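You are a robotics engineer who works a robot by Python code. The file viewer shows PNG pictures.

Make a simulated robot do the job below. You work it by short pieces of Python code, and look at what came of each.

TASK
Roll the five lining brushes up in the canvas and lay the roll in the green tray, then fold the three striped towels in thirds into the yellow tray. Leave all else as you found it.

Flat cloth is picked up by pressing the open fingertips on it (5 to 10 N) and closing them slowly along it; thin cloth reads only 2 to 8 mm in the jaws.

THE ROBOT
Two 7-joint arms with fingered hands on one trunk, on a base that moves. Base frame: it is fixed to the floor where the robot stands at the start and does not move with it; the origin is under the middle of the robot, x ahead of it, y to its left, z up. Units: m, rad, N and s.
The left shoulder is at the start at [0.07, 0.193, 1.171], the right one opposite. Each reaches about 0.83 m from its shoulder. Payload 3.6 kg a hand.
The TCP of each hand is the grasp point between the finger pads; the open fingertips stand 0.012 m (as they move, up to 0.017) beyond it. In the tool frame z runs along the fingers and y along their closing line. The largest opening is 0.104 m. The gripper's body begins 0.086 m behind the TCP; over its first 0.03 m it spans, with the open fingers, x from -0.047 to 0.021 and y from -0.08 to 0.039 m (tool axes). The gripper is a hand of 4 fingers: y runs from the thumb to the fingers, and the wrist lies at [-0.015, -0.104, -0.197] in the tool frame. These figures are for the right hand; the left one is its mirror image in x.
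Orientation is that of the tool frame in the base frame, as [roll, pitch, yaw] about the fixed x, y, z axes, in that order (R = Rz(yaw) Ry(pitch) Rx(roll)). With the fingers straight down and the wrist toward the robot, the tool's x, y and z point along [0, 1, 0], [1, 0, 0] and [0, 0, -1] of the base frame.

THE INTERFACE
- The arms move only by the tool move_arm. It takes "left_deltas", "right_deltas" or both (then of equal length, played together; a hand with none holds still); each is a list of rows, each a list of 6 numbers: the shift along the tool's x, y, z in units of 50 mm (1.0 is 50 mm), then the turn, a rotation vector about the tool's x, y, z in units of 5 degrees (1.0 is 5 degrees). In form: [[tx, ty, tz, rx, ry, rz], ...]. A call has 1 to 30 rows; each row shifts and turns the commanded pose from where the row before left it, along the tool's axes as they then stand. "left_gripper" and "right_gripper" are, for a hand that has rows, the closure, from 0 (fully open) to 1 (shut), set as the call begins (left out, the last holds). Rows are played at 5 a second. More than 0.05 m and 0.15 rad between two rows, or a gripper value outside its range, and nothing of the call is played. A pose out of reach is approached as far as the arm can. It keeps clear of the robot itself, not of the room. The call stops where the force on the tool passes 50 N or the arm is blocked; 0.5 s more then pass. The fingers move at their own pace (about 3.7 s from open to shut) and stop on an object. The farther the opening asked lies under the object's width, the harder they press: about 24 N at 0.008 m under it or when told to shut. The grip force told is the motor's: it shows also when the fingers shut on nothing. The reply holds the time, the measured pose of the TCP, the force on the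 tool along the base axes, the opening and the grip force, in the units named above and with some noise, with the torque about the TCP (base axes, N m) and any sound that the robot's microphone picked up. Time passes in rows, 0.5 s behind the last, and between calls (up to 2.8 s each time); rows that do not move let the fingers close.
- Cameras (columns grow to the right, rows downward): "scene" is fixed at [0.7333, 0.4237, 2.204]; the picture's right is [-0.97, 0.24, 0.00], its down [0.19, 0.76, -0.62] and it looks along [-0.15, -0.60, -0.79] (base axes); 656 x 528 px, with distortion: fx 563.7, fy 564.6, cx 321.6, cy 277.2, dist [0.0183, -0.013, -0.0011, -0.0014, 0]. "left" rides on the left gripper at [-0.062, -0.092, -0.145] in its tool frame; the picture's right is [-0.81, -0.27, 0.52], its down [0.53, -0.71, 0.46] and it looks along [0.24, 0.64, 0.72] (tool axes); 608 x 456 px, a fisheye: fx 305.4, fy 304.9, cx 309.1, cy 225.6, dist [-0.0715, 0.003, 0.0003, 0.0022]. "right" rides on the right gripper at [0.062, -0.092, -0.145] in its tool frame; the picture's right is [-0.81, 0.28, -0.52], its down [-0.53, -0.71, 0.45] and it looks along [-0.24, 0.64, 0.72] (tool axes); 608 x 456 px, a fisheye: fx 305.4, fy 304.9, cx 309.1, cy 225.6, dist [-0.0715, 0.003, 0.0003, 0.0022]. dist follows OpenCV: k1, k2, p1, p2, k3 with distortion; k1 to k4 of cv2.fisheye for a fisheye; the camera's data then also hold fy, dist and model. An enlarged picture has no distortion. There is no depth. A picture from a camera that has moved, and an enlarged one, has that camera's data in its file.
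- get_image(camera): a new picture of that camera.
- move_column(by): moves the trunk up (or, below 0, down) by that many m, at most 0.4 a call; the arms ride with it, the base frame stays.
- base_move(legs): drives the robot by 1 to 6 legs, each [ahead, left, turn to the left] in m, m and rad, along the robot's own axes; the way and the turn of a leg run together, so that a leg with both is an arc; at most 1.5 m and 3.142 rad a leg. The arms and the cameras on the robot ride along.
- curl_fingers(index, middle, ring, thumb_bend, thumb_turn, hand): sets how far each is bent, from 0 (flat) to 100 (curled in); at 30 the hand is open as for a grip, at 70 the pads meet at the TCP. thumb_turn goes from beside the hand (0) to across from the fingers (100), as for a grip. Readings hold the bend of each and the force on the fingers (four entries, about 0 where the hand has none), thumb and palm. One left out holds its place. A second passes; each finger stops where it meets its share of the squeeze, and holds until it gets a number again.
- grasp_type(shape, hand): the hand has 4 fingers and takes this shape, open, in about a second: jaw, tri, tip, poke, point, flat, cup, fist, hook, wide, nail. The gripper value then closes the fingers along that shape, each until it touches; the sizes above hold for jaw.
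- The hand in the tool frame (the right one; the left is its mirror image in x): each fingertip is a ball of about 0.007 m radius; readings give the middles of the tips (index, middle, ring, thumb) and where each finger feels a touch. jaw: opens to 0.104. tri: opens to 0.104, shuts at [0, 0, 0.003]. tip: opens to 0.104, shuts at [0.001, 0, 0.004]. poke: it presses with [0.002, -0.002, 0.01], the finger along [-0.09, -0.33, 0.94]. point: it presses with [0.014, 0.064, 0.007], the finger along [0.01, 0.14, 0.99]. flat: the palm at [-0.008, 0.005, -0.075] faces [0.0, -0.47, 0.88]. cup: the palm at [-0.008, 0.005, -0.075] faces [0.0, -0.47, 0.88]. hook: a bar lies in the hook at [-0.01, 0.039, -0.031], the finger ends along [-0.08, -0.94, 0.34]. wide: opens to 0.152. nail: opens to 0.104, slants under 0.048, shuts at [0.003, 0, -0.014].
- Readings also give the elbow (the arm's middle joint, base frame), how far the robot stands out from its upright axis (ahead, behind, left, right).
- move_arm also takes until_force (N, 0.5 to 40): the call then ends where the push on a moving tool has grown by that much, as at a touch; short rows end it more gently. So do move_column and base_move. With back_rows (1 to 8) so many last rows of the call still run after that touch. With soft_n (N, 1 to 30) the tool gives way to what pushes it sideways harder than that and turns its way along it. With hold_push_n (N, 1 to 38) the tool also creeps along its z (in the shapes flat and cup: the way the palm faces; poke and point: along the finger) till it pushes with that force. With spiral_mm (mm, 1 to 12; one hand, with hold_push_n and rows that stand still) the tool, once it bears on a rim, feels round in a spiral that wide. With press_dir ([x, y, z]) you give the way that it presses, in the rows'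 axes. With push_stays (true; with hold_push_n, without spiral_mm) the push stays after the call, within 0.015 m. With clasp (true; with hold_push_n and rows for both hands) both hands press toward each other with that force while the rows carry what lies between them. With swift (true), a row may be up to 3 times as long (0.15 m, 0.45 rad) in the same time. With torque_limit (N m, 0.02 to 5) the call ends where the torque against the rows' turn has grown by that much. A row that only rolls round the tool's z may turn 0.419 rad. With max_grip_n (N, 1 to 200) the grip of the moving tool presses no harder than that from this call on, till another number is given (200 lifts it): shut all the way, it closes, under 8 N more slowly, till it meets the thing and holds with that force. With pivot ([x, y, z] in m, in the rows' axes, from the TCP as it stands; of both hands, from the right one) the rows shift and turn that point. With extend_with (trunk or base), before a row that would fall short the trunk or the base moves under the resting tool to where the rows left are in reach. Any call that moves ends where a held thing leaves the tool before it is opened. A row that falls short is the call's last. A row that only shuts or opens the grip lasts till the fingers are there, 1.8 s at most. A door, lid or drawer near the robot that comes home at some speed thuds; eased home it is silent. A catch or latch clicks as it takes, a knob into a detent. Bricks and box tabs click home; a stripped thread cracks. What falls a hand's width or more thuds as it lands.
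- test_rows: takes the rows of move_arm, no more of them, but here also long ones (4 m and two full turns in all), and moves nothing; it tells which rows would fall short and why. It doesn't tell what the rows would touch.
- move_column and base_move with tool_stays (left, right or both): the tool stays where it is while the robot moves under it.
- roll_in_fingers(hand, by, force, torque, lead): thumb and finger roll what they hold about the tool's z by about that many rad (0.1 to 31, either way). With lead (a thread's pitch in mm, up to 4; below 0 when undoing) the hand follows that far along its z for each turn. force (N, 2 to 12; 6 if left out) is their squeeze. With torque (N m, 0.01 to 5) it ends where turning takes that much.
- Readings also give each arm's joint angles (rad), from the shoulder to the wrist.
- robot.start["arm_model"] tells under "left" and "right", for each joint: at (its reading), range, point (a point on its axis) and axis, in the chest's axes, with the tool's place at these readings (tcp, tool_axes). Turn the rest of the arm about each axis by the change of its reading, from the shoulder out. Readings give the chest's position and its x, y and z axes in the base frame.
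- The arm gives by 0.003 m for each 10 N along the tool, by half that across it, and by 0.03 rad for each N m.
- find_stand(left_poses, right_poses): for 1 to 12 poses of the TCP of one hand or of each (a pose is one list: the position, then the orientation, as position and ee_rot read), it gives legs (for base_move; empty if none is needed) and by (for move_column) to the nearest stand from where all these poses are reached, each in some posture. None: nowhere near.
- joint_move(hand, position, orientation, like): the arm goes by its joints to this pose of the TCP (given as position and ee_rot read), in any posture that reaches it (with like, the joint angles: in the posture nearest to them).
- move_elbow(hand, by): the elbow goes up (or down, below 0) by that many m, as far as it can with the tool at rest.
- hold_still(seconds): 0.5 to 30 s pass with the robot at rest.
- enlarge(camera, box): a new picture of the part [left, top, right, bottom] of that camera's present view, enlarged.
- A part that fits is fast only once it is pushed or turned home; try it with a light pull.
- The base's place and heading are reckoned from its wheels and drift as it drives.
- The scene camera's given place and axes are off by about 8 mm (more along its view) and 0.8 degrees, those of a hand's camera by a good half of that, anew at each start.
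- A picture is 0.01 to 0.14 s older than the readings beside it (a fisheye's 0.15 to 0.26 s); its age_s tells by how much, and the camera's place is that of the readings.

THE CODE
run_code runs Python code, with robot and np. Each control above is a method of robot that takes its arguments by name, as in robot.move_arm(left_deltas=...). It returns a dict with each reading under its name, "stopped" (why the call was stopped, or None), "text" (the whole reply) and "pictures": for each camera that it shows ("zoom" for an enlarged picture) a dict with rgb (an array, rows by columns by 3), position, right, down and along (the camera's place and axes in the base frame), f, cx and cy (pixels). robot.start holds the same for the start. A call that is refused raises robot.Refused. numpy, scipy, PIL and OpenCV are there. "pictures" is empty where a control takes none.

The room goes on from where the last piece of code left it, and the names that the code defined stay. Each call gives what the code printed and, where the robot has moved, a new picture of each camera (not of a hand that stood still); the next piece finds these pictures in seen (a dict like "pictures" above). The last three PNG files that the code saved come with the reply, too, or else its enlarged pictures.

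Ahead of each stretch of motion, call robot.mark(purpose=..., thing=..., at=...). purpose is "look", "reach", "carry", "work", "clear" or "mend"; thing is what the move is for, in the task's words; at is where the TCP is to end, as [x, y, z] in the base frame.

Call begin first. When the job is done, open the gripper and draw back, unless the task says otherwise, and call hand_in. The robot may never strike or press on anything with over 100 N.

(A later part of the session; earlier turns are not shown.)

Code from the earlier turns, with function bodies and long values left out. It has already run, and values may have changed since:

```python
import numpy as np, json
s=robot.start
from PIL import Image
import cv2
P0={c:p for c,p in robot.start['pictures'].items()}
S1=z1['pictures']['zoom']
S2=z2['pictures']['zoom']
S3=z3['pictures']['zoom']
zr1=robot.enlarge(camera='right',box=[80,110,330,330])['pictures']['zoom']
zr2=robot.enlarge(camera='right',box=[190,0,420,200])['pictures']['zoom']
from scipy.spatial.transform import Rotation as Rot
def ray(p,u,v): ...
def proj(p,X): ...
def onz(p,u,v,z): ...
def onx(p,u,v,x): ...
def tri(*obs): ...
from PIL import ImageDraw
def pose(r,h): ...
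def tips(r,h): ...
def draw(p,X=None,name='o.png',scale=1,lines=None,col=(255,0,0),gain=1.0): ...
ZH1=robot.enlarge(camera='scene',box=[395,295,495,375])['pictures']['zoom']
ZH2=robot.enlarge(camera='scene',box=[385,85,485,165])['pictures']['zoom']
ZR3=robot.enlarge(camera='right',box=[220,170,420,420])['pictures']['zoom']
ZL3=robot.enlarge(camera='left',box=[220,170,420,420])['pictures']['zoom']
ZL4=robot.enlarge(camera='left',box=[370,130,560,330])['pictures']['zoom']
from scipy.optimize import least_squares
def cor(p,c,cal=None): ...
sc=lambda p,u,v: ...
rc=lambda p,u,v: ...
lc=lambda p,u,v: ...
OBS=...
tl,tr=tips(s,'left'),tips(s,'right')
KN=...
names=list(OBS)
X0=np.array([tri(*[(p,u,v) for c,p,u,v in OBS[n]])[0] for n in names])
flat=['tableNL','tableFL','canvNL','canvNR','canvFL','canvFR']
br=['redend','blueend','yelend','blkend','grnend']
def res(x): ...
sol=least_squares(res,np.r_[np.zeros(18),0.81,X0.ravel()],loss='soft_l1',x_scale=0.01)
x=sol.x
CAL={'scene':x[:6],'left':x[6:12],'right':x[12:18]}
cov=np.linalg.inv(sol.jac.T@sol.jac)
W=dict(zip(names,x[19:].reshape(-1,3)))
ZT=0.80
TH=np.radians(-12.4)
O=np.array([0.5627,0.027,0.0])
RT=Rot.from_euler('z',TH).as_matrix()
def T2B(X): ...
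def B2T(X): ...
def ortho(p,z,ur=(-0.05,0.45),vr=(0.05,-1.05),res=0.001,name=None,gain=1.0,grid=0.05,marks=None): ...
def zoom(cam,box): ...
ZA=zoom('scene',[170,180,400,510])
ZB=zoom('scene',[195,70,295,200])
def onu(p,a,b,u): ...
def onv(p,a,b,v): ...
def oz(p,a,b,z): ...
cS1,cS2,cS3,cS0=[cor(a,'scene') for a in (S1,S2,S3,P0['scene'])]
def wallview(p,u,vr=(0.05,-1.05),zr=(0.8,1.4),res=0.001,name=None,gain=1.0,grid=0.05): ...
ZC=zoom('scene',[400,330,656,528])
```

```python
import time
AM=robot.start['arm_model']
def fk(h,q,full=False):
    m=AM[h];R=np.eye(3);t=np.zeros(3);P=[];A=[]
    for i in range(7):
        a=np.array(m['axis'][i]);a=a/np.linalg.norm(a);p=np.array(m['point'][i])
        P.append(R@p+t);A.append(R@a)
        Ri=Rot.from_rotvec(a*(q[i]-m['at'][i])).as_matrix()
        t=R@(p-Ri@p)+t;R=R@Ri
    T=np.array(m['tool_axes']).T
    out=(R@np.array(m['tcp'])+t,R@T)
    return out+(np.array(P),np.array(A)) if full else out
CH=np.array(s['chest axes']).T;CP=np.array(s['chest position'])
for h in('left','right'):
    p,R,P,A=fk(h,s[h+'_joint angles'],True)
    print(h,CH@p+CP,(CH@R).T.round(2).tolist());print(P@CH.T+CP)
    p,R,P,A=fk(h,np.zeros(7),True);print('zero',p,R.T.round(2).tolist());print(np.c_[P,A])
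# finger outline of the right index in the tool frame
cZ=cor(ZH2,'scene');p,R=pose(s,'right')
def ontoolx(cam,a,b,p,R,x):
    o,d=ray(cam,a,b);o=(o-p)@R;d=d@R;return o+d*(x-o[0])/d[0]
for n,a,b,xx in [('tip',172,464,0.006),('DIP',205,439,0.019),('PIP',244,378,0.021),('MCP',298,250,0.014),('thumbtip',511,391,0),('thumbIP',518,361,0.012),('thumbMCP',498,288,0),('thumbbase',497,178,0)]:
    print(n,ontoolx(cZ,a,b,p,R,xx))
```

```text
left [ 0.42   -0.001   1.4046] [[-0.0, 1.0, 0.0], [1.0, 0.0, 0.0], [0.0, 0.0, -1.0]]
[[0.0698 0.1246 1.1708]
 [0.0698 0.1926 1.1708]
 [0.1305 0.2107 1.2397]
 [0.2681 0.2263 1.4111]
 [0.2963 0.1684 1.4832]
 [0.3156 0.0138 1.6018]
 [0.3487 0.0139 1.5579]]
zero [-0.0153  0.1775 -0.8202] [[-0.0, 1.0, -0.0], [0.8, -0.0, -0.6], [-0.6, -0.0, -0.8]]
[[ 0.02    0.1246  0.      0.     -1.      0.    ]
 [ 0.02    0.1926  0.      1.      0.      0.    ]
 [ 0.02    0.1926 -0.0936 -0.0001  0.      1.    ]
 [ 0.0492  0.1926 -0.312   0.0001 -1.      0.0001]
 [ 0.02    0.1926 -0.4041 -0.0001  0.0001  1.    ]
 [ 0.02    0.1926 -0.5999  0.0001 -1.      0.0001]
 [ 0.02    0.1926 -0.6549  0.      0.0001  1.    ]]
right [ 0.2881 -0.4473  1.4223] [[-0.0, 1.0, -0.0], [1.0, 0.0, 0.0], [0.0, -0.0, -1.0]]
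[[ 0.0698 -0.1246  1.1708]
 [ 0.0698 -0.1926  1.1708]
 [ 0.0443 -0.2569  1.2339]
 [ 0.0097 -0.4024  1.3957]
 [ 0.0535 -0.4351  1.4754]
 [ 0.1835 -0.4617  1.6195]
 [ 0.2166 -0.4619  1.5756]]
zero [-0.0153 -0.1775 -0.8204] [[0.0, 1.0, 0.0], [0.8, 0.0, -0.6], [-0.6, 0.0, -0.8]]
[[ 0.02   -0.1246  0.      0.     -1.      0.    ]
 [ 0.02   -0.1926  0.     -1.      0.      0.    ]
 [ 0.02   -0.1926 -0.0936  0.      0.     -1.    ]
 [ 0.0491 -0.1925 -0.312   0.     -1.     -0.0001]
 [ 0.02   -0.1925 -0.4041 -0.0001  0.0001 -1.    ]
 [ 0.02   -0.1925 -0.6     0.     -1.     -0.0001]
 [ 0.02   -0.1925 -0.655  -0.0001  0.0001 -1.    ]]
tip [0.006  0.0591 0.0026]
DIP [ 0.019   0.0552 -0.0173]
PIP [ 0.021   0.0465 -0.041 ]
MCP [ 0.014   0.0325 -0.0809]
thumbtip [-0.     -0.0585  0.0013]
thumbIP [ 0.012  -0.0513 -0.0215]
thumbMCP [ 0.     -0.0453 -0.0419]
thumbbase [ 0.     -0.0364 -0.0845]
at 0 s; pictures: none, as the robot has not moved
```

```python
R0=np.array([[0,1,0],[1,0,0],[0,0,-1.]]).T
def ori(pitch=0,yaw=0,lean=0):
    # table frame; pitch>0 points the fingers toward the wall; lean>0 points them to the left; yaw about z
    return Rot.from_euler('z',yaw,degrees=True).as_matrix()@Rot.from_euler('x',lean,degrees=True).as_matrix()@Rot.from_euler('y',-pitch,degrees=True).as_matrix()@R0
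LIM=np.array(AM['left']['range'])
QN=np.array([0.5,0.5,0.0,1.5,0.4,-0.8,0.0])
def ik(h,p,R,q0=None,CHx=None,CPx=None,w=0.01):
    CHx=CH if CHx is None else CHx;CPx=CP if CPx is None else CPx
    pc=CHx.T@(p-CPx);Rc=CHx.T@R;q0=QN if q0 is None else np.array(q0)
    def f(q):
        a,b=fk(h,q);return np.r_[(a-pc)*10,Rot.from_matrix(b@Rc.T).as_rotvec()*2,w*(q-q0)*[1,2,2,.3,.5,.3,.5]]
    so=least_squares(f,np.clip(q0,LIM[:,0]+.05,LIM[:,1]-.05),bounds=(LIM[:,0]+.02,LIM[:,1]-.02))
    P=fk(h,so.x,True)[2]@CHx.T+CPx
    return so.x,np.linalg.norm(so.fun[:6])/10,P[3],P[5]
keys=[('left','yellow',(0.04,-0.14,0.81),ori(0,-3)),('left','blue-90',(0.235,-0.046,0.81),ori(0,-96)),('left','blue+90',(0.235,-0.046,0.81),ori(0,84)),
('left','red-90',(0.215,-0.268,0.81),ori(0,-85)),('left','red+90',(0.215,-0.268,0.81),ori(0,95)),('left','green',(0.147,-0.617,0.81),ori(10,0)),
('left','edge',(0.04,-0.37,0.81),ori()),('right','edge',(0.04,-0.52,0.81),ori()),('right','p+45',(0.12,-0.52,0.82),ori(45)),('right','p-45',(0.17,-0.52,0.82),ori(-45)),
('right','far',(0.335,-0.52,0.81),ori()),('right','gtray',(0.057,-0.86,0.83),ori()),('left','gtray',(0.057,-0.75,0.83),ori()),
('left','purple',(0.285,-0.70,1.17),ori(135)),('right','purple',(0.285,-0.87,1.17),ori(135)),('left','ytray',(0.33,-0.74,0.82),ori(15)),('right','ytray',(0.33,-0.89,0.82),ori(15)),('left','red',(0.285,-0.125,1.17),ori(135)),('right','red',(0.285,-0.295,1.17),ori(135))]
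for st in [(-0.33,-0.44),(-0.30,-0.55)]:
    print('stand',st)
    for h,n,p,R in keys:
        q,e,el,wr=ik(h,np.array(p)-[st[0],st[1],0],R)
        print(f'{h:5s} {n:8s} err {e:.3f}',q.round(2),'elbow',(el+[st[0],st[1],0]).round(2))
```

```text
stand (-0.33, -0.44)
left  yellow   err 0.000 [ 0.09  0.56  0.27  2.35  0.56 -1.32  0.17] elbow [-0.34 -0.08  0.92]
left  blue-90  err 0.015 [ 1.65  0.51 -0.01  0.19  0.73 -1.73 -2.18] elbow [ 0.   -0.1   1.09]
left  blue+90  err 0.000 [ 1.07  0.32 -0.1   1.34 -0.32 -1.79  1.3 ] elbow [-0.07 -0.15  0.94]
left  red-90   err 0.000 [ 1.11  0.3  -0.13  1.29  0.99 -1.74 -1.28] elbow [-0.06 -0.16  0.94]
left  red+90   err 0.000 [ 1.08 -0.25 -0.08  1.3  -0.86 -1.99  1.54] elbow [-0.07 -0.33  0.94]
left  green    err 0.000 [ 0.77 -0.38 -0.85  1.48 -0.65 -1.4   0.83] elbow [-0.16 -0.38  0.91]
left  edge     err 0.000 [ 0.37  0.14 -0.53  2.38 -0.27 -1.65  0.47] elbow [-0.27 -0.22  0.86]
right edge     err 0.000 [ 0.36  0.17 -0.51  2.4  -0.24 -1.64  0.46] elbow [-0.27 -0.67  0.86]
right p+45     err 0.000 [ 0.09  0.12 -0.43  2.12 -1.06 -0.51  0.99] elbow [-0.36 -0.66  0.87]
right p-45     err 0.000 [ 1.3   0.14 -0.58  1.23  0.6  -1.99  0.54] elbow [-0.02 -0.66  0.97]
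right far      err 0.000 [ 1.17 -0.03 -0.3   1.21 -0.01 -1.26  0.31] elbow [-0.04 -0.62  0.95]
right gtray    err 0.000 [ 0.15  0.62  0.57  2.09  0.83 -1.34 -0.09] elbow [-0.32 -0.83  0.93]
left  gtray    err 0.037 [ 1.46 -0.38 -1.57  1.35  0.32 -1.58  1.64] elbow [-0.03 -0.39  1.01]
left  purple   err 0.063 [ 1.65 -0.38 -1.57  0.59  1.36  1.49 -0.97] elbow [-0.   -0.39  1.06]
right purple   err 0.000 [ 1.26  0.48 -0.01  0.71  0.3   1.47  0.35] elbow [-0.05 -0.78  0.99]
left  ytray    err 0.076 [ 1.62 -0.38 -1.57  0.68  0.21 -0.86  1.51] elbow [-0.01 -0.39  1.05]
right ytray    err 0.000 [ 1.07  0.58  0.04  1.05  0.78 -0.85 -0.41] elbow [-0.09 -0.8   0.97]
left  red      err 0.000 [ 1.1   0.34 -0.08  1.09  0.32  1.3   0.09] elbow [-0.07 -0.14  0.95]
right red      err 0.010 [ 1.62 -0.38 -1.47  0.35  1.28  1.72 -0.74] elbow [-0.01 -0.49  1.05]
stand (-0.3, -0.55)
left  yellow   err 0.000 [-0.05  0.57  0.64  2.17  0.9  -1.23 -0.17] elbow [-0.34 -0.17  0.94]
left  blue-90  err 0.040 [ 1.62  0.68 -0.05  0.19  0.77 -1.73 -2.33] elbow [ 0.   -0.16  1.09]
left  blue+90  err 0.000 [ 1.01  0.51  0.02  1.3  -0.18 -1.65  1.19] elbow [-0.07 -0.21  0.95]
left  red-90   err 0.000 [ 1.05  0.48 -0.01  1.27  1.1  -1.82 -1.43] elbow [-0.06 -0.21  0.95]
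left  red+90   err 0.000 [ 0.96 -0.04 -0.01  1.55 -0.75 -1.99  1.36] elbow [-0.06 -0.37  0.91]
left  green    err 0.000 [ 0.55 -0.17 -0.74  1.93 -0.6  -1.42  0.6 ] elbow [-0.19 -0.43  0.87]
left  edge     err 0.013 [ 0.17  0.37 -0.15  2.49  0.09 -1.51  0.38] elbow [-0.29 -0.25  0.88]
right edge     err 0.000 [ 0.35 -0.08 -0.81  2.25 -0.58 -1.66  0.54] elbow [-0.25 -0.7   0.86]
right p+45     err 0.000 [ 0.12 -0.04 -0.71  1.98 -1.43 -0.69  1.17] elbow [-0.32 -0.71  0.87]
right p-45     err 0.000 [ 1.29 -0.07 -0.66  1.2   0.53 -1.99  0.71] elbow [ 0.01 -0.7   0.97]
right far      err 0.000 [ 1.15 -0.22 -0.41  1.18 -0.2  -1.29  0.48] elbow [-0.02 -0.66  0.95]
right gtray    err 0.000 [ 0.06  0.55  0.36  2.42  0.58 -1.39  0.2 ] elbow [-0.31 -0.91  0.92]
left  gtray    err 0.000 [ 0.71 -0.38 -1.09  1.68 -0.56 -1.78  0.92] elbow [-0.15 -0.5   0.9 ]
left  purple   err 0.000 [ 1.46 -0.38 -1.    0.51  0.73  1.63 -0.78] elbow [ 0.01 -0.5   1.03]
right purple   err 0.000 [ 0.98  0.39 -0.06  1.27  0.37  1.24  0.06] elbow [-0.07 -0.86  0.93]
left  ytray    err 0.000 [ 1.41 -0.38 -1.07  0.74 -0.19 -1.09  1.19] elbow [ 0.   -0.5   1.01]
right ytray    err 0.000 [ 0.85  0.48 -0.02  1.51  0.49 -0.96 -0.02] elbow [-0.1  -0.89  0.92]
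left  red      err 0.000 [1.08 0.52 0.01 0.99 0.38 1.36 0.29] elbow [-0.05 -0.2   0.96]
right red      err 0.049 [ 1.62 -0.38 -1.57  0.64  1.33  1.54 -1.03] elbow [ 0.02 -0.6   1.05]
at 0 s; pictures: none, as the robot has not moved
```

```python
from scipy.spatial.transform import Slerp
DR=np.zeros(4)   # odometry -> true table frame correction (du,dv,dz,dtheta)
PIV=np.array([0.15,-0.44,0])
def Rz(a): return Rot.from_euler('z',a).as_matrix()
def O2T(X): return (B2T(X)-PIV)@Rz(DR[3]).T+PIV+DR[:3]
def T2O(X): return T2B((np.array(X,float)-PIV-DR[:3])@Rz(DR[3])+PIV)
def RO2T(R): return Rz(DR[3])@RT.T@R
def RT2O(R): return RT@Rz(-DR[3])@R
LAST=dict(robot.start)
def upd(r):
    LAST.update({k:v for k,v in r.items() if k!='pictures'});return r
def cur(h):
    p,R=pose(LAST,h);return O2T(p),RO2T(R)
def angs(R):
    y,l,pp=Rot.from_matrix(R@R0.T).as_euler('ZXY',degrees=True);return np.array([-pp,y,l])
def show(r=None,hs=('left','right')):
    r=r or LAST
    print('t',r['t'],'stopped',r['stopped'])
    for h in hs:
        p,R=cur(h)
        print(' ',h,p,'pitch/yaw/lean',angs(R).round(1),'w',LAST[h+'_width'],'gf',LAST[h+'_grasp_force'],'F',(np.array(LAST[h+'_force'])@RT).round(1),'ff',LAST[h+'_finger forces'])
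        print('     q',LAST[h+'_joint angles'],'elbow',O2T(LAST[h+'_elbow']).round(2))
def mark(purpose,thing,at): robot.mark(purpose=purpose,thing=thing,at=[float(a) for a in T2O(at)])
def cam(p,c):
    q=cor(p,c)
    if c!='scene':
        q['position']=T2B(O2T(q['position']))
        for k in('right','down','along'): q[k]=Rz(DR[3])@q[k]
    return q
def zoom(c,box): return cam(robot.enlarge(camera=c,box=[int(b) for b in box])['pictures']['zoom'],c)
def img(c):
    r=robot.get_image(camera=c);return cam(r['pictures'][c],c)
ST=np.array([-0.35,-0.44,0])
prob=np.array([0.04,-0.14,0.96])-ST
q,e,el,wr=ik('left',prob,ori(0,0));print(q,e,el)
mark('reach','yellow brush',B2T(prob))
r=upd(robot.joint_move(hand='left',position=prob.tolist(),orientation=Rot.from_matrix(R0).as_euler('xyz').tolist(),like=q.tolist()))
print(r['text'])
```

```text
[ 0.6099  0.5841  0.3599  2.4892  0.7442 -1.9742  0.2864] 9.795715217323551e-06 [0.128  0.3732 0.9215]
t: 5.8
left_position: [0.3897, 0.2997, 0.9596]
left_ee_rot: [3.14, 0.003, 1.571]
left_force: [0.1, 0.3, -0.2]
left_torque: [-0.04, 0.01, 0.0]
left_width: 0.104
left_grasp_force: 0.1
left_shape: jaw
left_bend: [30.0, 30.0, 30.0, 30.0, 97.0]
left_finger forces: [0.0, 0.1, 0.1, 0.0, 0.1, 0.0]
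left_fingertips: [[-0.0058, 0.0574, 0.0025], [0.0113, 0.059, 0.003], [0.0278, 0.0597, -0.0002], [0.0, -0.0585, 0.0025]]
left_joint angles: [0.452, 0.906, 0.318, 2.491, 0.904, -1.703, 0.541]
left_elbow: [0.091, 0.444, 0.984]
right_position: [0.2881, -0.4472, 1.4223]
right_ee_rot: [3.142, 0.003, 1.571]
right_force: [-0.4, -0.1, 0.1]
right_torque: [0.0, -0.06, 0.01]
right_width: 0.1036
right_grasp_force: 0.0
right_shape: jaw
right_bend: [30.0, 30.0, 30.0, 30.0, 97.0]
right_finger forces: [0.1, 0.0, 0.1, 0.1, 0.0, 0.1]
right_fingertips: [[0.0065, 0.0586, 0.0038], [-0.0114, 0.0587, 0.0045], [-0.0275, 0.059, -0.0005], [-0.0002, -0.0586, 0.0019]]
right_joint angles: [0.869, 2.384, 0.222, 1.148, 2.34, -1.759, -0.141]
right_elbow: [0.01, -0.402, 1.396]
trunk travel left (down, up): [-0.404, 0.132]
robot x, y, heading: [-0.0003, 0.0019, -0.0]
stands out: [0.47, 0.26, 0.52, 0.52]
chest position: [0.0521, -0.0, 1.18]
chest axes: [[0.8834, 0.0, -0.4686], [0.0, 1.0, 0.0], [0.4686, 0.0, 0.8834]]
at 6 s; pictures: scene, left
```

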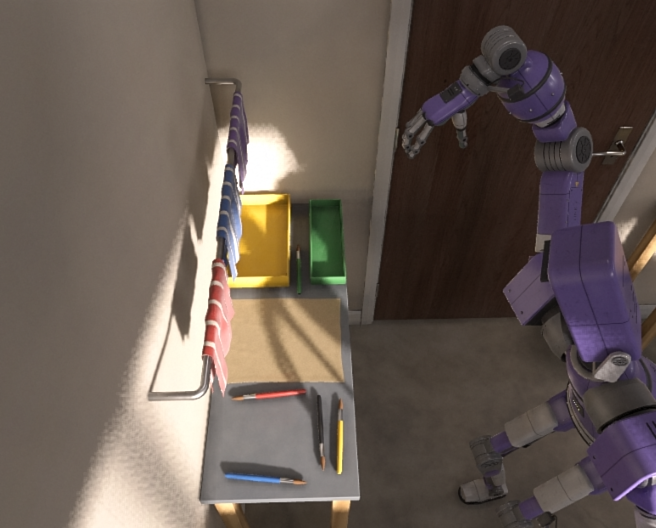

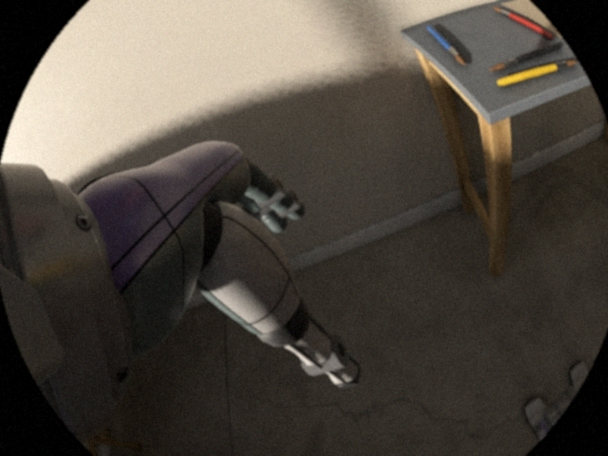

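```python
ZL5=robot.enlarge(camera='left',box=[395,0,585,135])['pictures']['zoom']
draw(cor(ZL5,'left'),np.array([W[n] for n in ['tableNL','tableFL','bluetip','blueend','yelend','blktip','redtip']]),'a.png',gain=1.3)
print(proj(cor(ZL5,'left'),np.array([W[n] for n in ['tableNL','tableFL','bluetip','blueend','yelend','blktip','redtip']])))
def leg_to(u,v,head=0.0):
    x,y,a=LAST['robot x, y, heading'];g=T2O([u,v,0]);th=(head+TH-DR[3])-a
    d=Rz(-a)@(g-[x,y,0])
    V=np.eye(2) if abs(th)<1e-4 else np.array([[np.sin(th),-(1-np.cos(th))],[1-np.cos(th),np.sin(th)]])/th
    return [float(b) for b in np.linalg.solve(V,d[:2])]+[float(th)]
lg=leg_to(-0.36,-0.435);print(lg)
mark('reach','yellow brush',[0.03,-0.135,0.96])
r=upd(robot.base_move(legs=[lg]));show(r);print(r['robot x, y, heading'],O2T(r['robot x, y, heading']),r['stands out'])
```

```text
[[145.3679 553.3433]
 [ 26.3621 434.6967]
 [120.7299 476.8694]
 [ 73.8302 418.151 ]
 [179.4648 497.5829]
 [168.9987 476.4338]
 [233.1102 310.4099]]
[0.1524194270712311, -0.3084206307462863, -0.21642082724729686]
t 8.9 stopped None
  left [ 0.026  -0.1282  0.9602] pitch/yaw/lean [ 0.1  0.5 -0.1] w 0.104 gf 0.1 F [ 0.1  0.1 -0.1] ff [0.0, 0.1, 0.1, 0.0, 0.0, 0.0]
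     q [0.454, 0.906, 0.318, 2.489, 0.904, -1.703, 0.539] elbow [-0.27  0.01  0.98]
  right [-0.0679 -0.8771  1.4216] pitch/yaw/lean [-0.   0.6 -0.1] w 0.1036 gf 0.0 F [-0.1 -0.3  0. ] ff [0.1, 0.0, 0.0, 0.1, 0.0, 0.1]
     q [0.869, 2.384, 0.222, 1.148, 2.34, -1.761, -0.141] elbow [-0.35 -0.83  1.4 ]
[0.1164, -0.3194, -0.215] [-0.3615 -0.4342 -0.215 ] [0.47, 0.26, 0.52, 0.52]
at 9 s; pictures: scene, right, left, a.png
```

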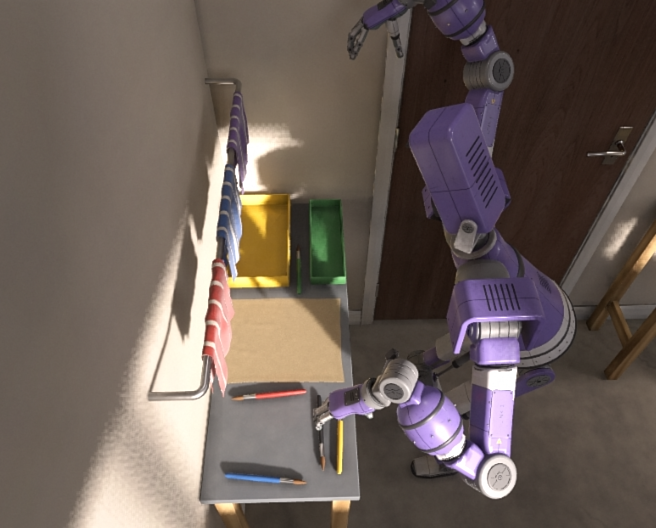

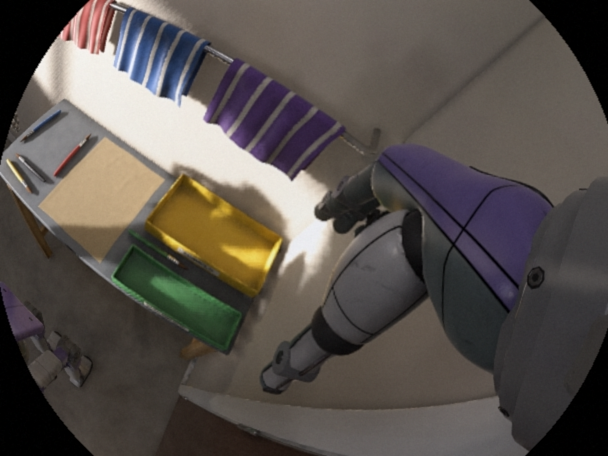

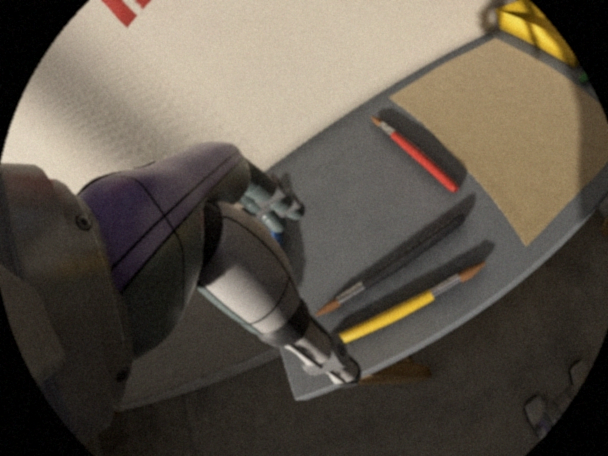

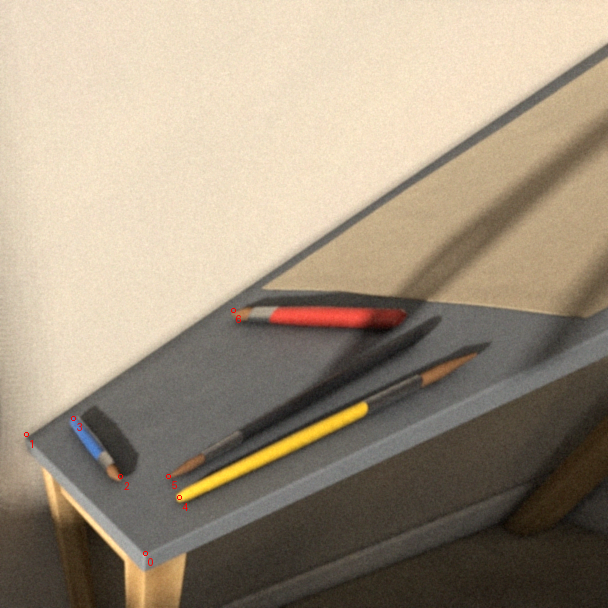

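```python
ZL6=robot.enlarge(camera='left',box=[270,80,550,410])['pictures']['zoom']
ZR6=robot.enlarge(camera='right',box=[90,160,300,370])['pictures']['zoom']
ZR7=robot.enlarge(camera='right',box=[170,30,390,200])['pictures']['zoom']
nn=['tableNL','canvNL','canvFL','redtip','redend','yeltip','blktip','blkend']
draw(cam(ZL6,'left'),np.array([W[n] for n in nn]),'a.png',gain=1.5);print(dict(zip(nn,proj(cam(ZL6,'left'),np.array([W[n] for n in nn])).round(1).tolist())))
nn=['canvNR','canvFR','gtNL','gtFL','gtNR','gtFR','ytNL','grnend']
draw(cam(ZR6,'right'),np.array([W[n] for n in nn]),'b.png',gain=1.5);print(dict(zip(nn,proj(cam(ZR6,'right'),np.array([W[n] for n in nn])).round(1).tolist())))
wallview(cam(ZR7,'right'),0.284,name='c.png',zr=(1.05,1.4),vr=(-0.35,-1.02),res=0.0007,gain=1.3)
```

```text
{'tableNL': [80.0, 448.7], 'canvNL': [383.6, 268.0], 'canvFL': [190.5, 95.4], 'redtip': [167.1, 122.1], 'redend': [265.9, 202.2], 'yeltip': [310.2, 286.9], 'blktip': [104.9, 337.7], 'blkend': [275.8, 231.1]}
{'canvNR': [128.4, 268.2], 'canvFR': [326.3, 83.3], 'gtNL': [167.1, 301.9], 'gtFL': [240.5, 219.6], 'gtNR': [454.5, 445.5], 'gtFR': [493.4, 357.8], 'ytNL': [277.9, 176.5], 'grnend': [229.5, 191.4]}
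at 9 s; pictures: a.png, b.png, c.png
```

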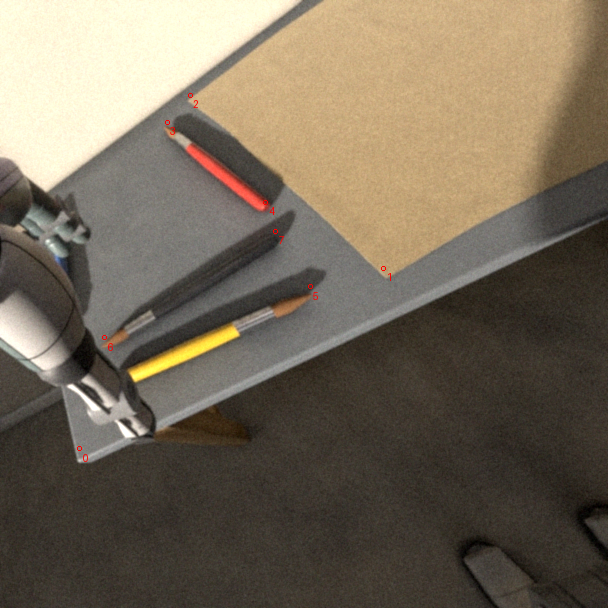

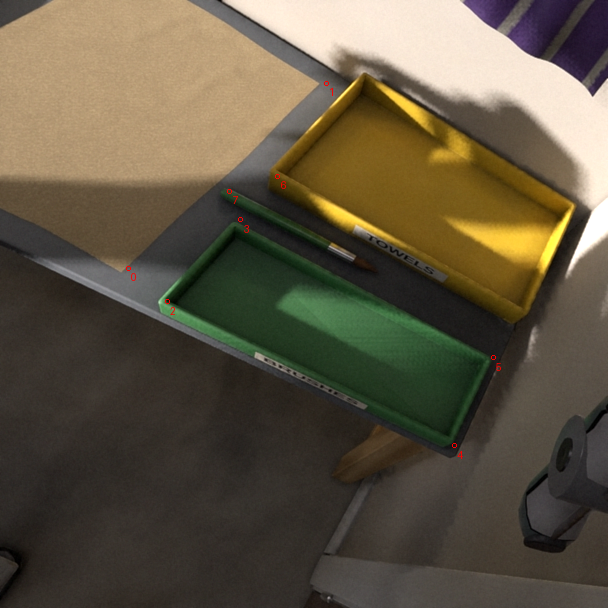

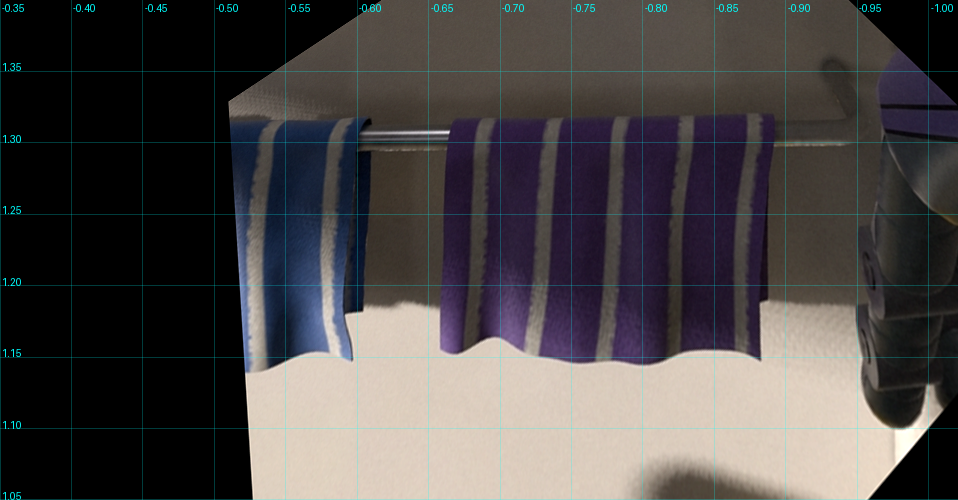

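```python
OBS2={'tableNL':[lc(ZL6,80,460)],'canvNL':[lc(ZL6,386,278)],'canvFL':[lc(ZL6,188,100)],'redtip':[lc(ZL6,165,126)],'redend':[lc(ZL6,266,208)],'yeltip':[lc(ZL6,312,296)],'blktip':[lc(ZL6,103,348)],'blkend':[lc(ZL6,278,238)],
'canvNR':[rc(ZR6,123,270)],'canvFR':[rc(ZR6,321,85)],'gtNL':[rc(ZR6,160,303)],'gtFL':[rc(ZR6,236,223)],'gtNR':[rc(ZR6,448,446)],'gtFR':[rc(ZR6,488,360)],'ytNL':[rc(ZR6,272,180)],'grnend':[rc(ZR6,224,192)]}
for n,o in {'tableFL':(25,438),'bluetip':(122,480),'yelend':(178,499),'blktip':(168,477),'yeltip':(478,353),'redtip':(233,314),'canvFL':(263,289),'canvNL':(587,317)}.items():
    OBS[n].append(lc(ZL5,*o))
def drifted(q,d):
    q=dict(q);q['position']=T2B((B2T(q['position'])-PIV)@Rz(d[2]).T+PIV+[d[0],d[1],0])
    for k in('right','down','along'): q[k]=Rz(d[2])@q[k]
    return q
def res2(x):
    d=x[:3];y=x[3:];cal={'scene':y[:6],'left':y[6:12],'right':y[12:18]};X=dict(zip(names,y[19:].reshape(-1,3)))
    r=[res(y)]
    for n,o in OBS2.items():
        for c,p,u,v in o: r.append((proj(drifted(cor(p,c,cal),d),X[n])[0]-[u,v])/1.2)
    return np.concatenate(r)
sol2=least_squares(res2,np.r_[0,0,0,sol.x],loss='soft_l1',x_scale=0.01)
x=sol2.x[3:];d=sol2.x[:3];print(sol2.cost,len(sol2.fun),np.sort(np.abs(sol2.fun))[-5:],d)
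CAL={'scene':x[:6],'left':x[6:12],'right':x[12:18]};print(CAL,x[18])
W=dict(zip(names,x[19:].reshape(-1,3)));DR=np.array([d[0],d[1],0,d[2]])
for n in names: print(n,B2T(W[n]))
show()
ortho(cam(ZR6,'right'),0.806,ur=(-0.02,0.40),vr=(-0.55,-1.02),res=0.0005,name='b.png',gain=1.6);
ortho(cam(ZL6,'left'),0.806,ur=(-0.02,0.40),vr=(0.02,-0.42),res=0.0005,name='a.png',gain=1.4);
```

```text
49.122634837045105 213 [1.7899 2.656  4.0806 6.5514 9.1585] [ 0.0061 -0.0046 -0.0041]
{'scene': array([-0.0063, -0.0085,  0.0007, -0.011 , -0.004 ,  0.008 ]), 'left': array([ 0.0067,  0.0072, -0.0018, -0.0022,  0.0041,  0.001 ]), 'right': array([ 0.0023, -0.006 , -0.0028,  0.0002,  0.0007,  0.0029])} 0.7956599064981847
tableNL [0.0008 0.0008 0.7953]
tableFL [0.3872 0.0022 0.7952]
canvNL [ 0.0249 -0.3049  0.7975]
canvNR [ 0.0254 -0.586   0.7974]
canvFL [ 0.3595 -0.3079  0.7969]
canvFR [ 0.3583 -0.5901  0.7974]
redtip [ 0.3313 -0.2581  0.8037]
redend [ 0.1305 -0.2762  0.8038]
bluetip [ 0.1272 -0.0324  0.804 ]
blueend [ 0.329  -0.0553  0.8018]
yeltip [ 0.0351 -0.2535  0.8058]
yelend [ 0.0479 -0.0527  0.802 ]
blktip [ 0.0866 -0.0625  0.8039]
blkend [ 0.0966 -0.2652  0.8027]
grnend [ 0.1495 -0.6032  0.8026]
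railcorner [ 0.2977 -0.0272  1.3025]
railwall [ 0.3881 -0.0268  1.303 ]
redlowL [ 0.2862 -0.0955  1.1502]
bluelowL [ 0.2857 -0.3826  1.1582]
gtNL [ 0.0051 -0.6444  0.832 ]
gtFL [ 0.1136 -0.6439  0.833 ]
gtNR [ 0.0041 -0.9792  0.8327]
gtFR [ 0.1136 -0.9772  0.834 ]
ytNL [ 0.177  -0.6419  0.8417]
t 8.9 stopped None
  left [ 0.0334 -0.1323  0.9602] pitch/yaw/lean [ 0.1  0.3 -0.1] w 0.104 gf 0.1 F [ 0.1  0.1 -0.1] ff [0.0, 0.1, 0.1, 0.0, 0.0, 0.0]
     q [0.454, 0.906, 0.318, 2.489, 0.904, -1.703, 0.539] elbow [-0.27  0.01  0.98]
  right [-0.0636 -0.8809  1.4216] pitch/yaw/lean [-0.   0.4 -0.1] w 0.1036 gf 0.0 F [-0.1 -0.3  0. ] ff [0.1, 0.0, 0.0, 0.1, 0.0, 0.1]
     q [0.869, 2.384, 0.222, 1.148, 2.34, -1.761, -0.141] elbow [-0.34 -0.84  1.4 ]
at 9 s; pictures: b.png, a.png
```

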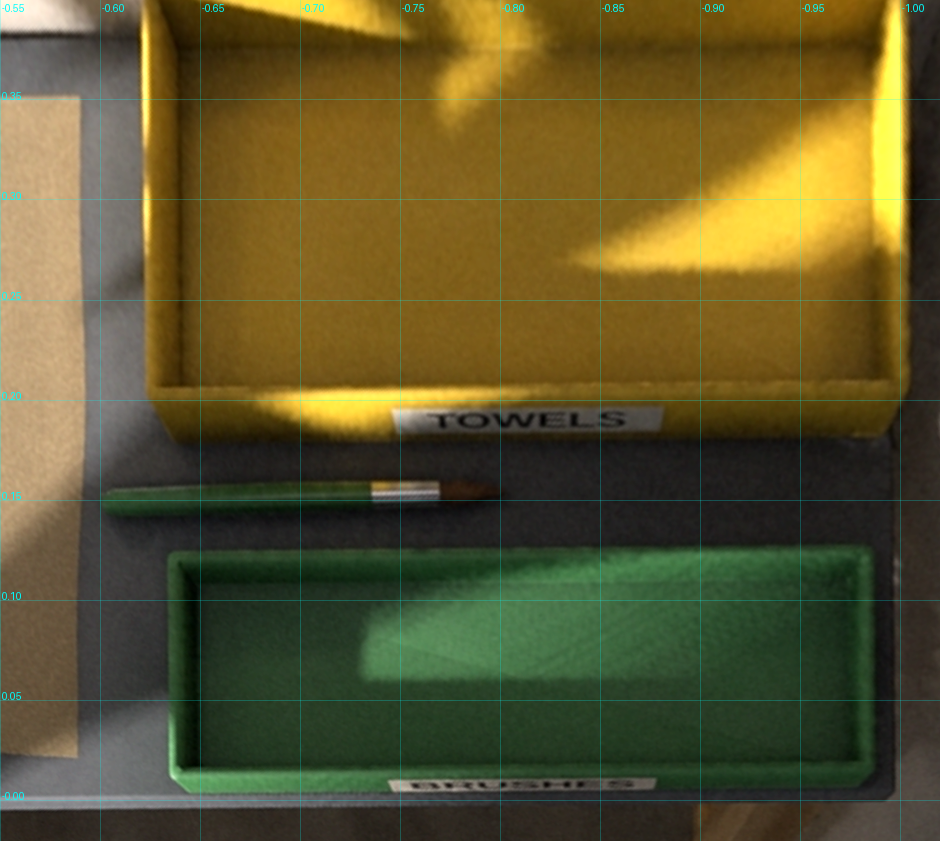

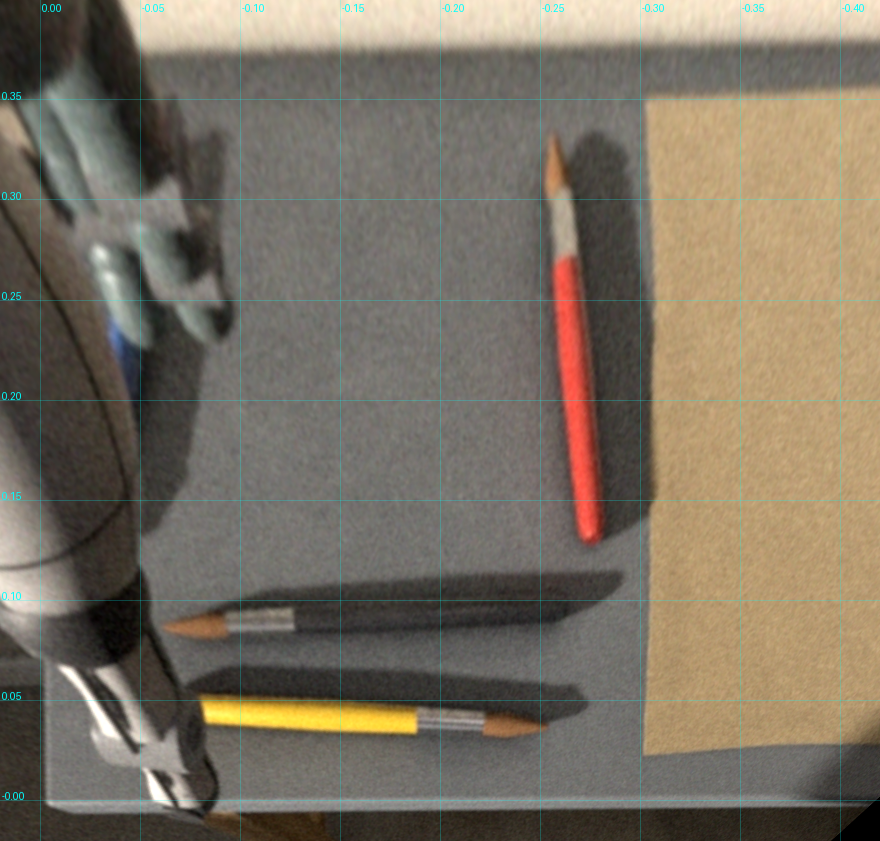

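```python
from scipy.interpolate import PchipInterpolator
ZT=0.796
def sample(h,wps,start=None,smooth=True):
    p0,Rs=start or cur(h)
    ts=np.r_[0,np.cumsum([w[2] for w in wps])]
    Ps=np.array([p0]+[np.array(w[0],float) for w in wps]);Rr=[Rs]+[w[1] for w in wps]
    tt=np.arange(1,ts[-1]+1)
    if smooth and len(ts)>2: P=PchipInterpolator(ts,Ps)(tt)
    else: P=np.stack([np.interp(tt,ts,Ps[:,k]) for k in range(3)],1)
    RR=Slerp(ts,Rot.from_matrix(np.array(Rr)))(tt).as_matrix()
    return (p0,Rs),list(zip(P,RR))
def rows(h,wps,start=None,smooth=True):
    (p,R),seq=sample(h,wps,start,smooth);out=[]
    for q,Q in seq:
        out.append([float(a) for a in np.r_[R.T@(q-p)/0.05,np.degrees(Rot.from_matrix(R.T@Q).as_rotvec())/5]]);p,R=q,Q
    return out
def chk(rw):
    a=np.array(rw);return len(a),round(float(np.linalg.norm(a[:,:3],axis=1).max()*0.05),4),round(float(np.radians(np.linalg.norm(a[:,3:],axis=1).max()*5)),3)
def G(w): return float(np.clip(1-w/0.104,0,1))
def mv(left=None,right=None,lw=None,rw=None,smooth=True,quiet=False,**kw):
    a={}
    if left is not None: a['left_deltas']=rows('left',left,smooth=smooth)
    if right is not None: a['right_deltas']=rows('right',right,smooth=smooth)
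    if lw is not None: a['left_gripper']=G(lw)
    if rw is not None: a['right_gripper']=G(rw)
    r=upd(robot.move_arm(**a,**kw))
    if not quiet: show(r,[h for h,w in(('left',left),('right',right)) if w is not None])
    return r
def test(left=None,right=None,smooth=True):
    a={}
    if left is not None: a['left_deltas']=rows('left',left,smooth=smooth);print('L',chk(a['left_deltas']))
    if right is not None: a['right_deltas']=rows('right',right,smooth=smooth);print('R',chk(a['right_deltas']))
    r=robot.test_rows(**a);print(r['text'] if isinstance(r,dict) else r);return r
Ry_=ori(0,-3.65);py=np.array([0.0418,-0.150,ZT+0.012])
wp=[(py+[0,0,0.06],Ry_,6),(py+[0,0,0.014],Ry_,7)]
test(left=wp)
mark('reach','yellow brush',py)
r=mv(left=wp,lw=0.032)
print(r['left_fingertips'])
r=mv(left=[(py+[0,0,-0.008],Ry_,9)],until_force=2.5)
print(r['text'])
```

```text
L (13, 0.0196, 0.011)
every row is in reach
left fingertips at the last pose, as now bent (base frame): [[0.619, -0.143, 0.819], [0.625, -0.127, 0.818], [0.63, -0.111, 0.822], [0.508, -0.106, 0.82]]
t 11.8 stopped None
  left [ 0.0411 -0.1486  0.8229] pitch/yaw/lean [-0.1 -3.5 -0.1] w 0.0312 gf 0.1 F [-0.2  0.3  3.1] ff [0.0, 0.0, 0.0, 0.0, 2.9, 0.0]
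     q [0.211, 0.74, 0.103, 2.321, 0.567, -1.309, 0.368] elbow [-0.32 -0.03  0.94]
[[-0.0062, 0.0237, 0.0042], [0.0114, 0.0227, 0.0042], [0.0265, 0.0239, 0.0002], [0.0005, -0.0246, 0.0026]]
t 12.7 stopped stopped in row 2 (left hand): the force on the tool changed by as much as was asked; the commanded pose now lies on the row's line, as far along as the tool got
  left [ 0.041  -0.1488  0.8227] pitch/yaw/lean [-0.2 -3.5 -0.1] w 0.032 gf 0.1 F [-0.4  0.3  1.8] ff [0.1, 0.0, 0.1, 0.0, 2.0, 0.0]
     q [0.213, 0.74, 0.101, 2.321, 0.567, -1.312, 0.368] elbow [-0.32 -0.03  0.94]
t: 12.7
left_position: [0.5645, -0.1215, 0.8227]
left_ee_rot: [-3.138, 0.002, 1.298]
left_force: [-0.3, 0.4, 1.8]
left_torque: [-0.01, 0.04, 0.0]
left_width: 0.032
left_grasp_force: 0.1
left_shape: jaw
left_bend: [58.0, 58.0, 58.0, 58.0, 100.0]
left_finger forces: [0.1, 0.0, 0.1, 0.0, 2.0, 0.0]
left_fingertips: [[-0.0062, 0.0237, 0.0042], [0.0114, 0.0227, 0.0042], [0.0265, 0.0239, 0.0002], [0.0005, -0.0246, 0.0026]]
left_touch: [-, -, -, [-0.0004, -0.0213, 0.0079]]
left_joint angles: [0.213, 0.74, 0.101, 2.321, 0.567, -1.312, 0.368]
left_elbow: [0.235, 0.073, 0.943]
right_position: [0.3074, -0.8129, 1.4222]
right_ee_rot: [3.142, 0.002, 1.365]
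right_force: [0.1, -0.2, -0.2]
right_torque: [0.01, 0.0, 0.02]
right_width: 0.1036
right_grasp_force: 0.0
right_shape: jaw
right_bend: [30.0, 30.0, 30.0, 30.0, 97.0]
right_finger forces: [0.0, 0.0, 0.0, 0.1, 0.1, 0.1]
right_fingertips: [[0.0065, 0.0586, 0.0038], [-0.0114, 0.0587, 0.0045], [-0.0275, 0.059, -0.0005], [-0.0002, -0.0586, 0.0019]]
right_joint angles: [0.869, 2.384, 0.222, 1.148, 2.34, -1.761, -0.141]
right_elbow: [0.045, -0.7121, 1.396]
left joints allow a turn about the tool's z of: [3.84, -2.094]
trunk travel left (down, up): [-0.404, 0.132]
robot x, y, heading: [0.1163, -0.3189, -0.215]
stands out: [0.46, 0.26, 0.48, 0.52]
chest position: [0.168, -0.3269, 1.1799]
chest axes: [[0.8649, -0.1804, -0.4684], [0.2043, 0.9789, 0.0001], [0.4585, -0.0958, 0.8835]]
stopped in row 2 (left hand): the force on the tool changed by as much as was asked; the commanded pose now lies on the row's line, as far along as the tool got
at 13 s; pictures: scene, left
```

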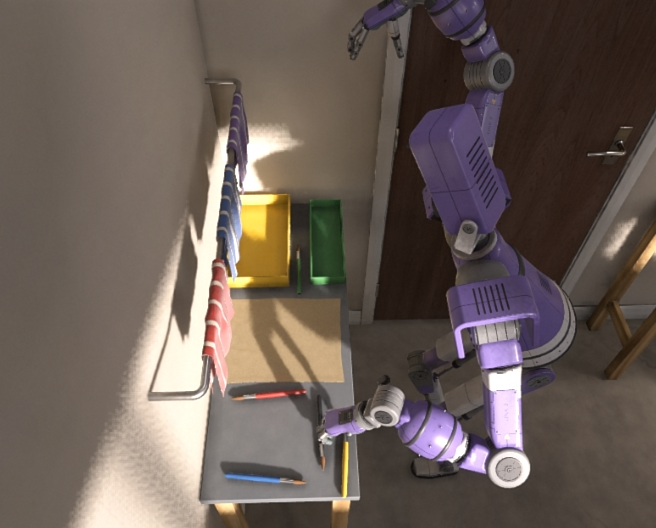

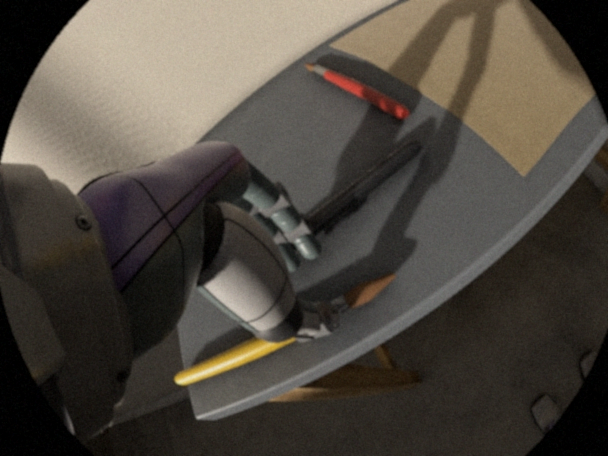

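```python
Za=zoom('scene',[280,380,400,510]);draw(Za,O2T(tips(LAST,'left'))@RT.T+O,'a.png',gain=1.3)
Zb=zoom('left',[160,200,420,430]);draw(Zb,T2B(O2T(tips(LAST,'left'))),'b.png',gain=1.6)
Zc=zoom('right',[0,90,120,230]);draw(Zc,T2B(O2T(tips(LAST,'left'))),'c.png',gain=1.6)
```

```text
at 13 s; pictures: a.png, b.png, c.png
```

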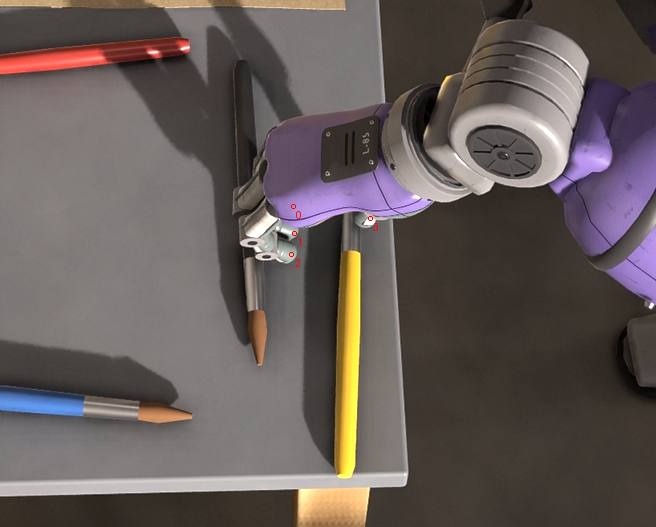

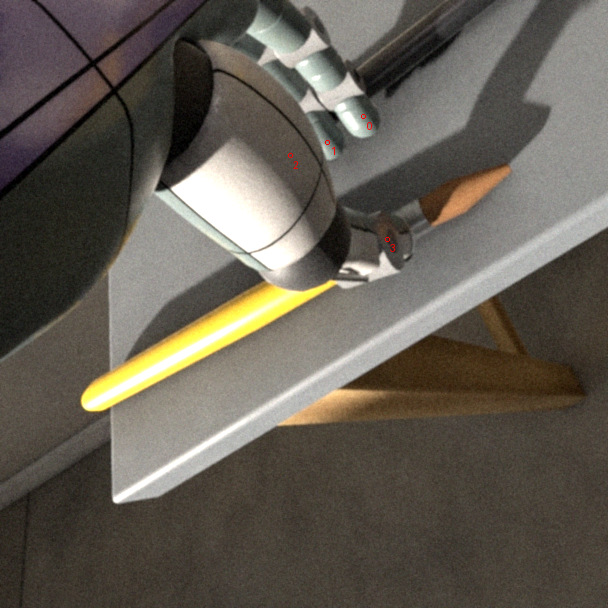

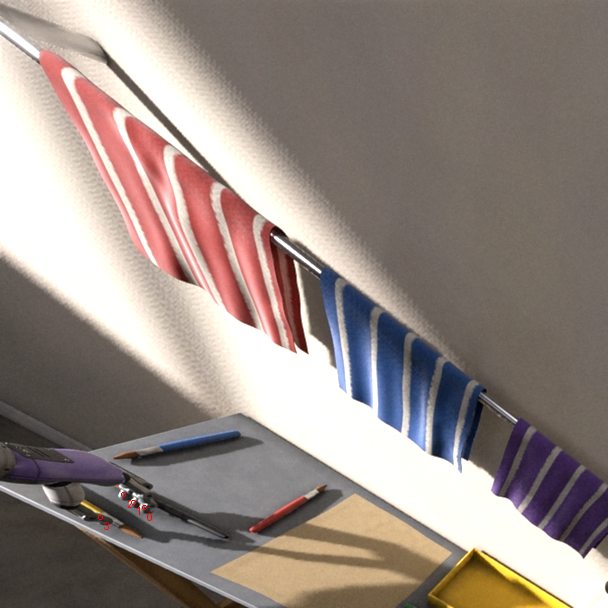

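```python
def triT(*o):
    X,e=tri(*o);return B2T(X),e
print('end',triT((Za,345,475),(Zb,84,402)))
print('tip',triT((Zc,143,535),(Zb,510,167)))
print('ferrule start',triT((Za,351,252),(Zc,103,514)))
print('NL',triT((Za,407,473),(Zb,115,499)))
print('blk tip',oz(Za,260,365,0.803),'blk end',oz(Za,241,60,0.803))
print(O2T(tips(LAST,'left')))
r=upd(robot.hold_still(seconds=0.5)) if False else None
Zd=zoom('right',[5,150,50,200]);draw(Zd,T2B(O2T(tips(LAST,'left'))),'c.png',gain=1.6)
Ze=zoom('left',[270,250,400,360]);draw(Ze,T2B(O2T(tips(LAST,'left'))),'b.png',gain=1.8)
Zf=zoom('scene',[310,400,370,500]);draw(Zf,T2B(O2T(tips(LAST,'left'))),'a.png',gain=1.3)
```

```text
end (array([0.036 , 0.007 , 0.8099]), [0.0033, 0.0033])
tip (array([ 0.0238, -0.1907,  0.8037]), [0.0012, 0.0012])
ferrule start (array([ 0.0274, -0.1304,  0.8065]), [0.0015, 0.0015])
NL (array([-0.0006,  0.0029,  0.799 ]), [0.0025, 0.0025])
blk tip [ 0.0875 -0.0625  0.803 ] blk end [ 0.0954 -0.2651  0.803 ]
[[ 0.0642 -0.1564  0.8184]
 [ 0.0643 -0.1388  0.8184]
 [ 0.0664 -0.1238  0.8224]
 [ 0.0164 -0.1468  0.8202]]
at 13 s; pictures: c.png, b.png, a.png
```

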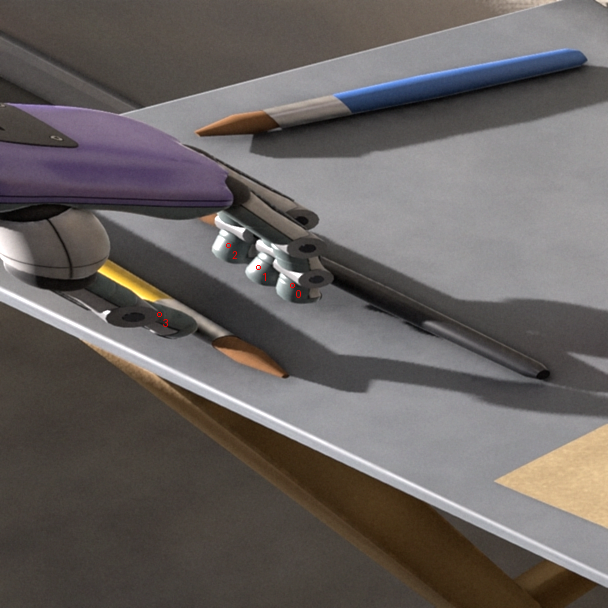

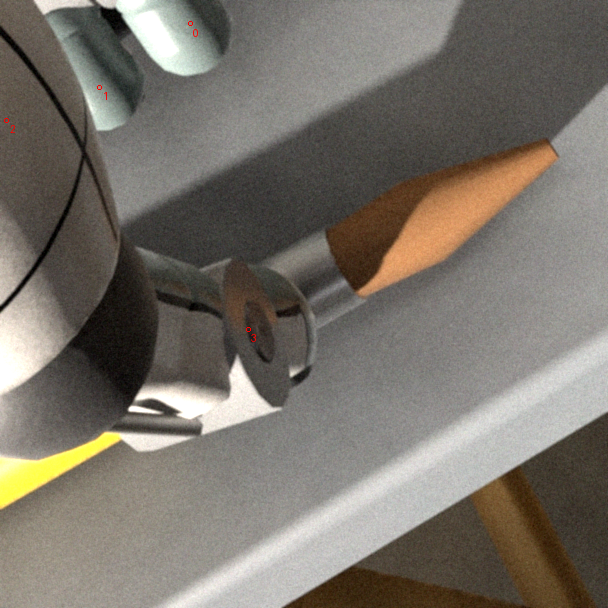

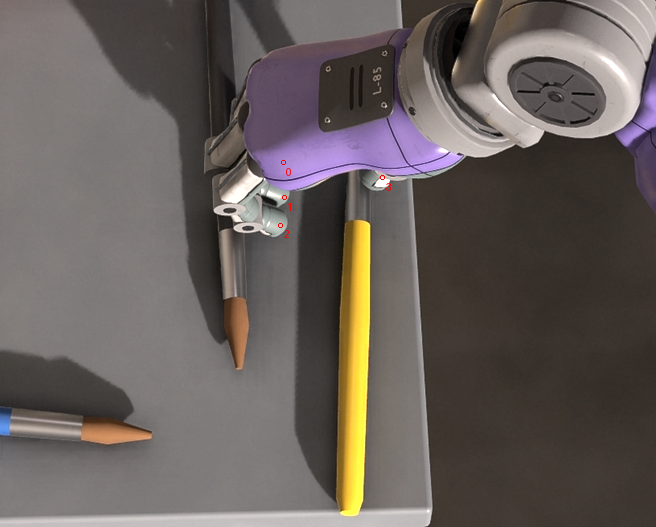

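```python
py=np.array([0.0297,-0.098,0.812])
p,_=cur('left')
mark('mend','yellow brush',py)
r=mv(left=[(p+[-0.003,0.004,0.012],Ry_,2),(py+[0,-0.006,0.021],Ry_,3),(py+[0,0,0.010],Ry_,2)])
Zf=zoom('scene',[310,410,370,510]);draw(Zf,T2B(O2T(tips(LAST,'left'))),'a.png',gain=1.3)
Ze=zoom('left',[230,210,450,400]);draw(Ze,T2B(O2T(tips(LAST,'left'))),'b.png',gain=1.8)
```

```text
t 14.5 stopped None
  left [ 0.0306 -0.0984  0.8216] pitch/yaw/lean [ 0.2 -3.9 -0.2] w 0.0312 gf 0.1 F [0.2 0.2 0. ] ff [0.0, 0.0, 0.1, 0.1, 0.1, 0.1]
     q [0.066, 0.787, 0.298, 2.26, 0.721, -1.194, 0.239] elbow [-0.35 -0.01  0.96]
at 15 s; pictures: scene, left, a.png, b.png
```

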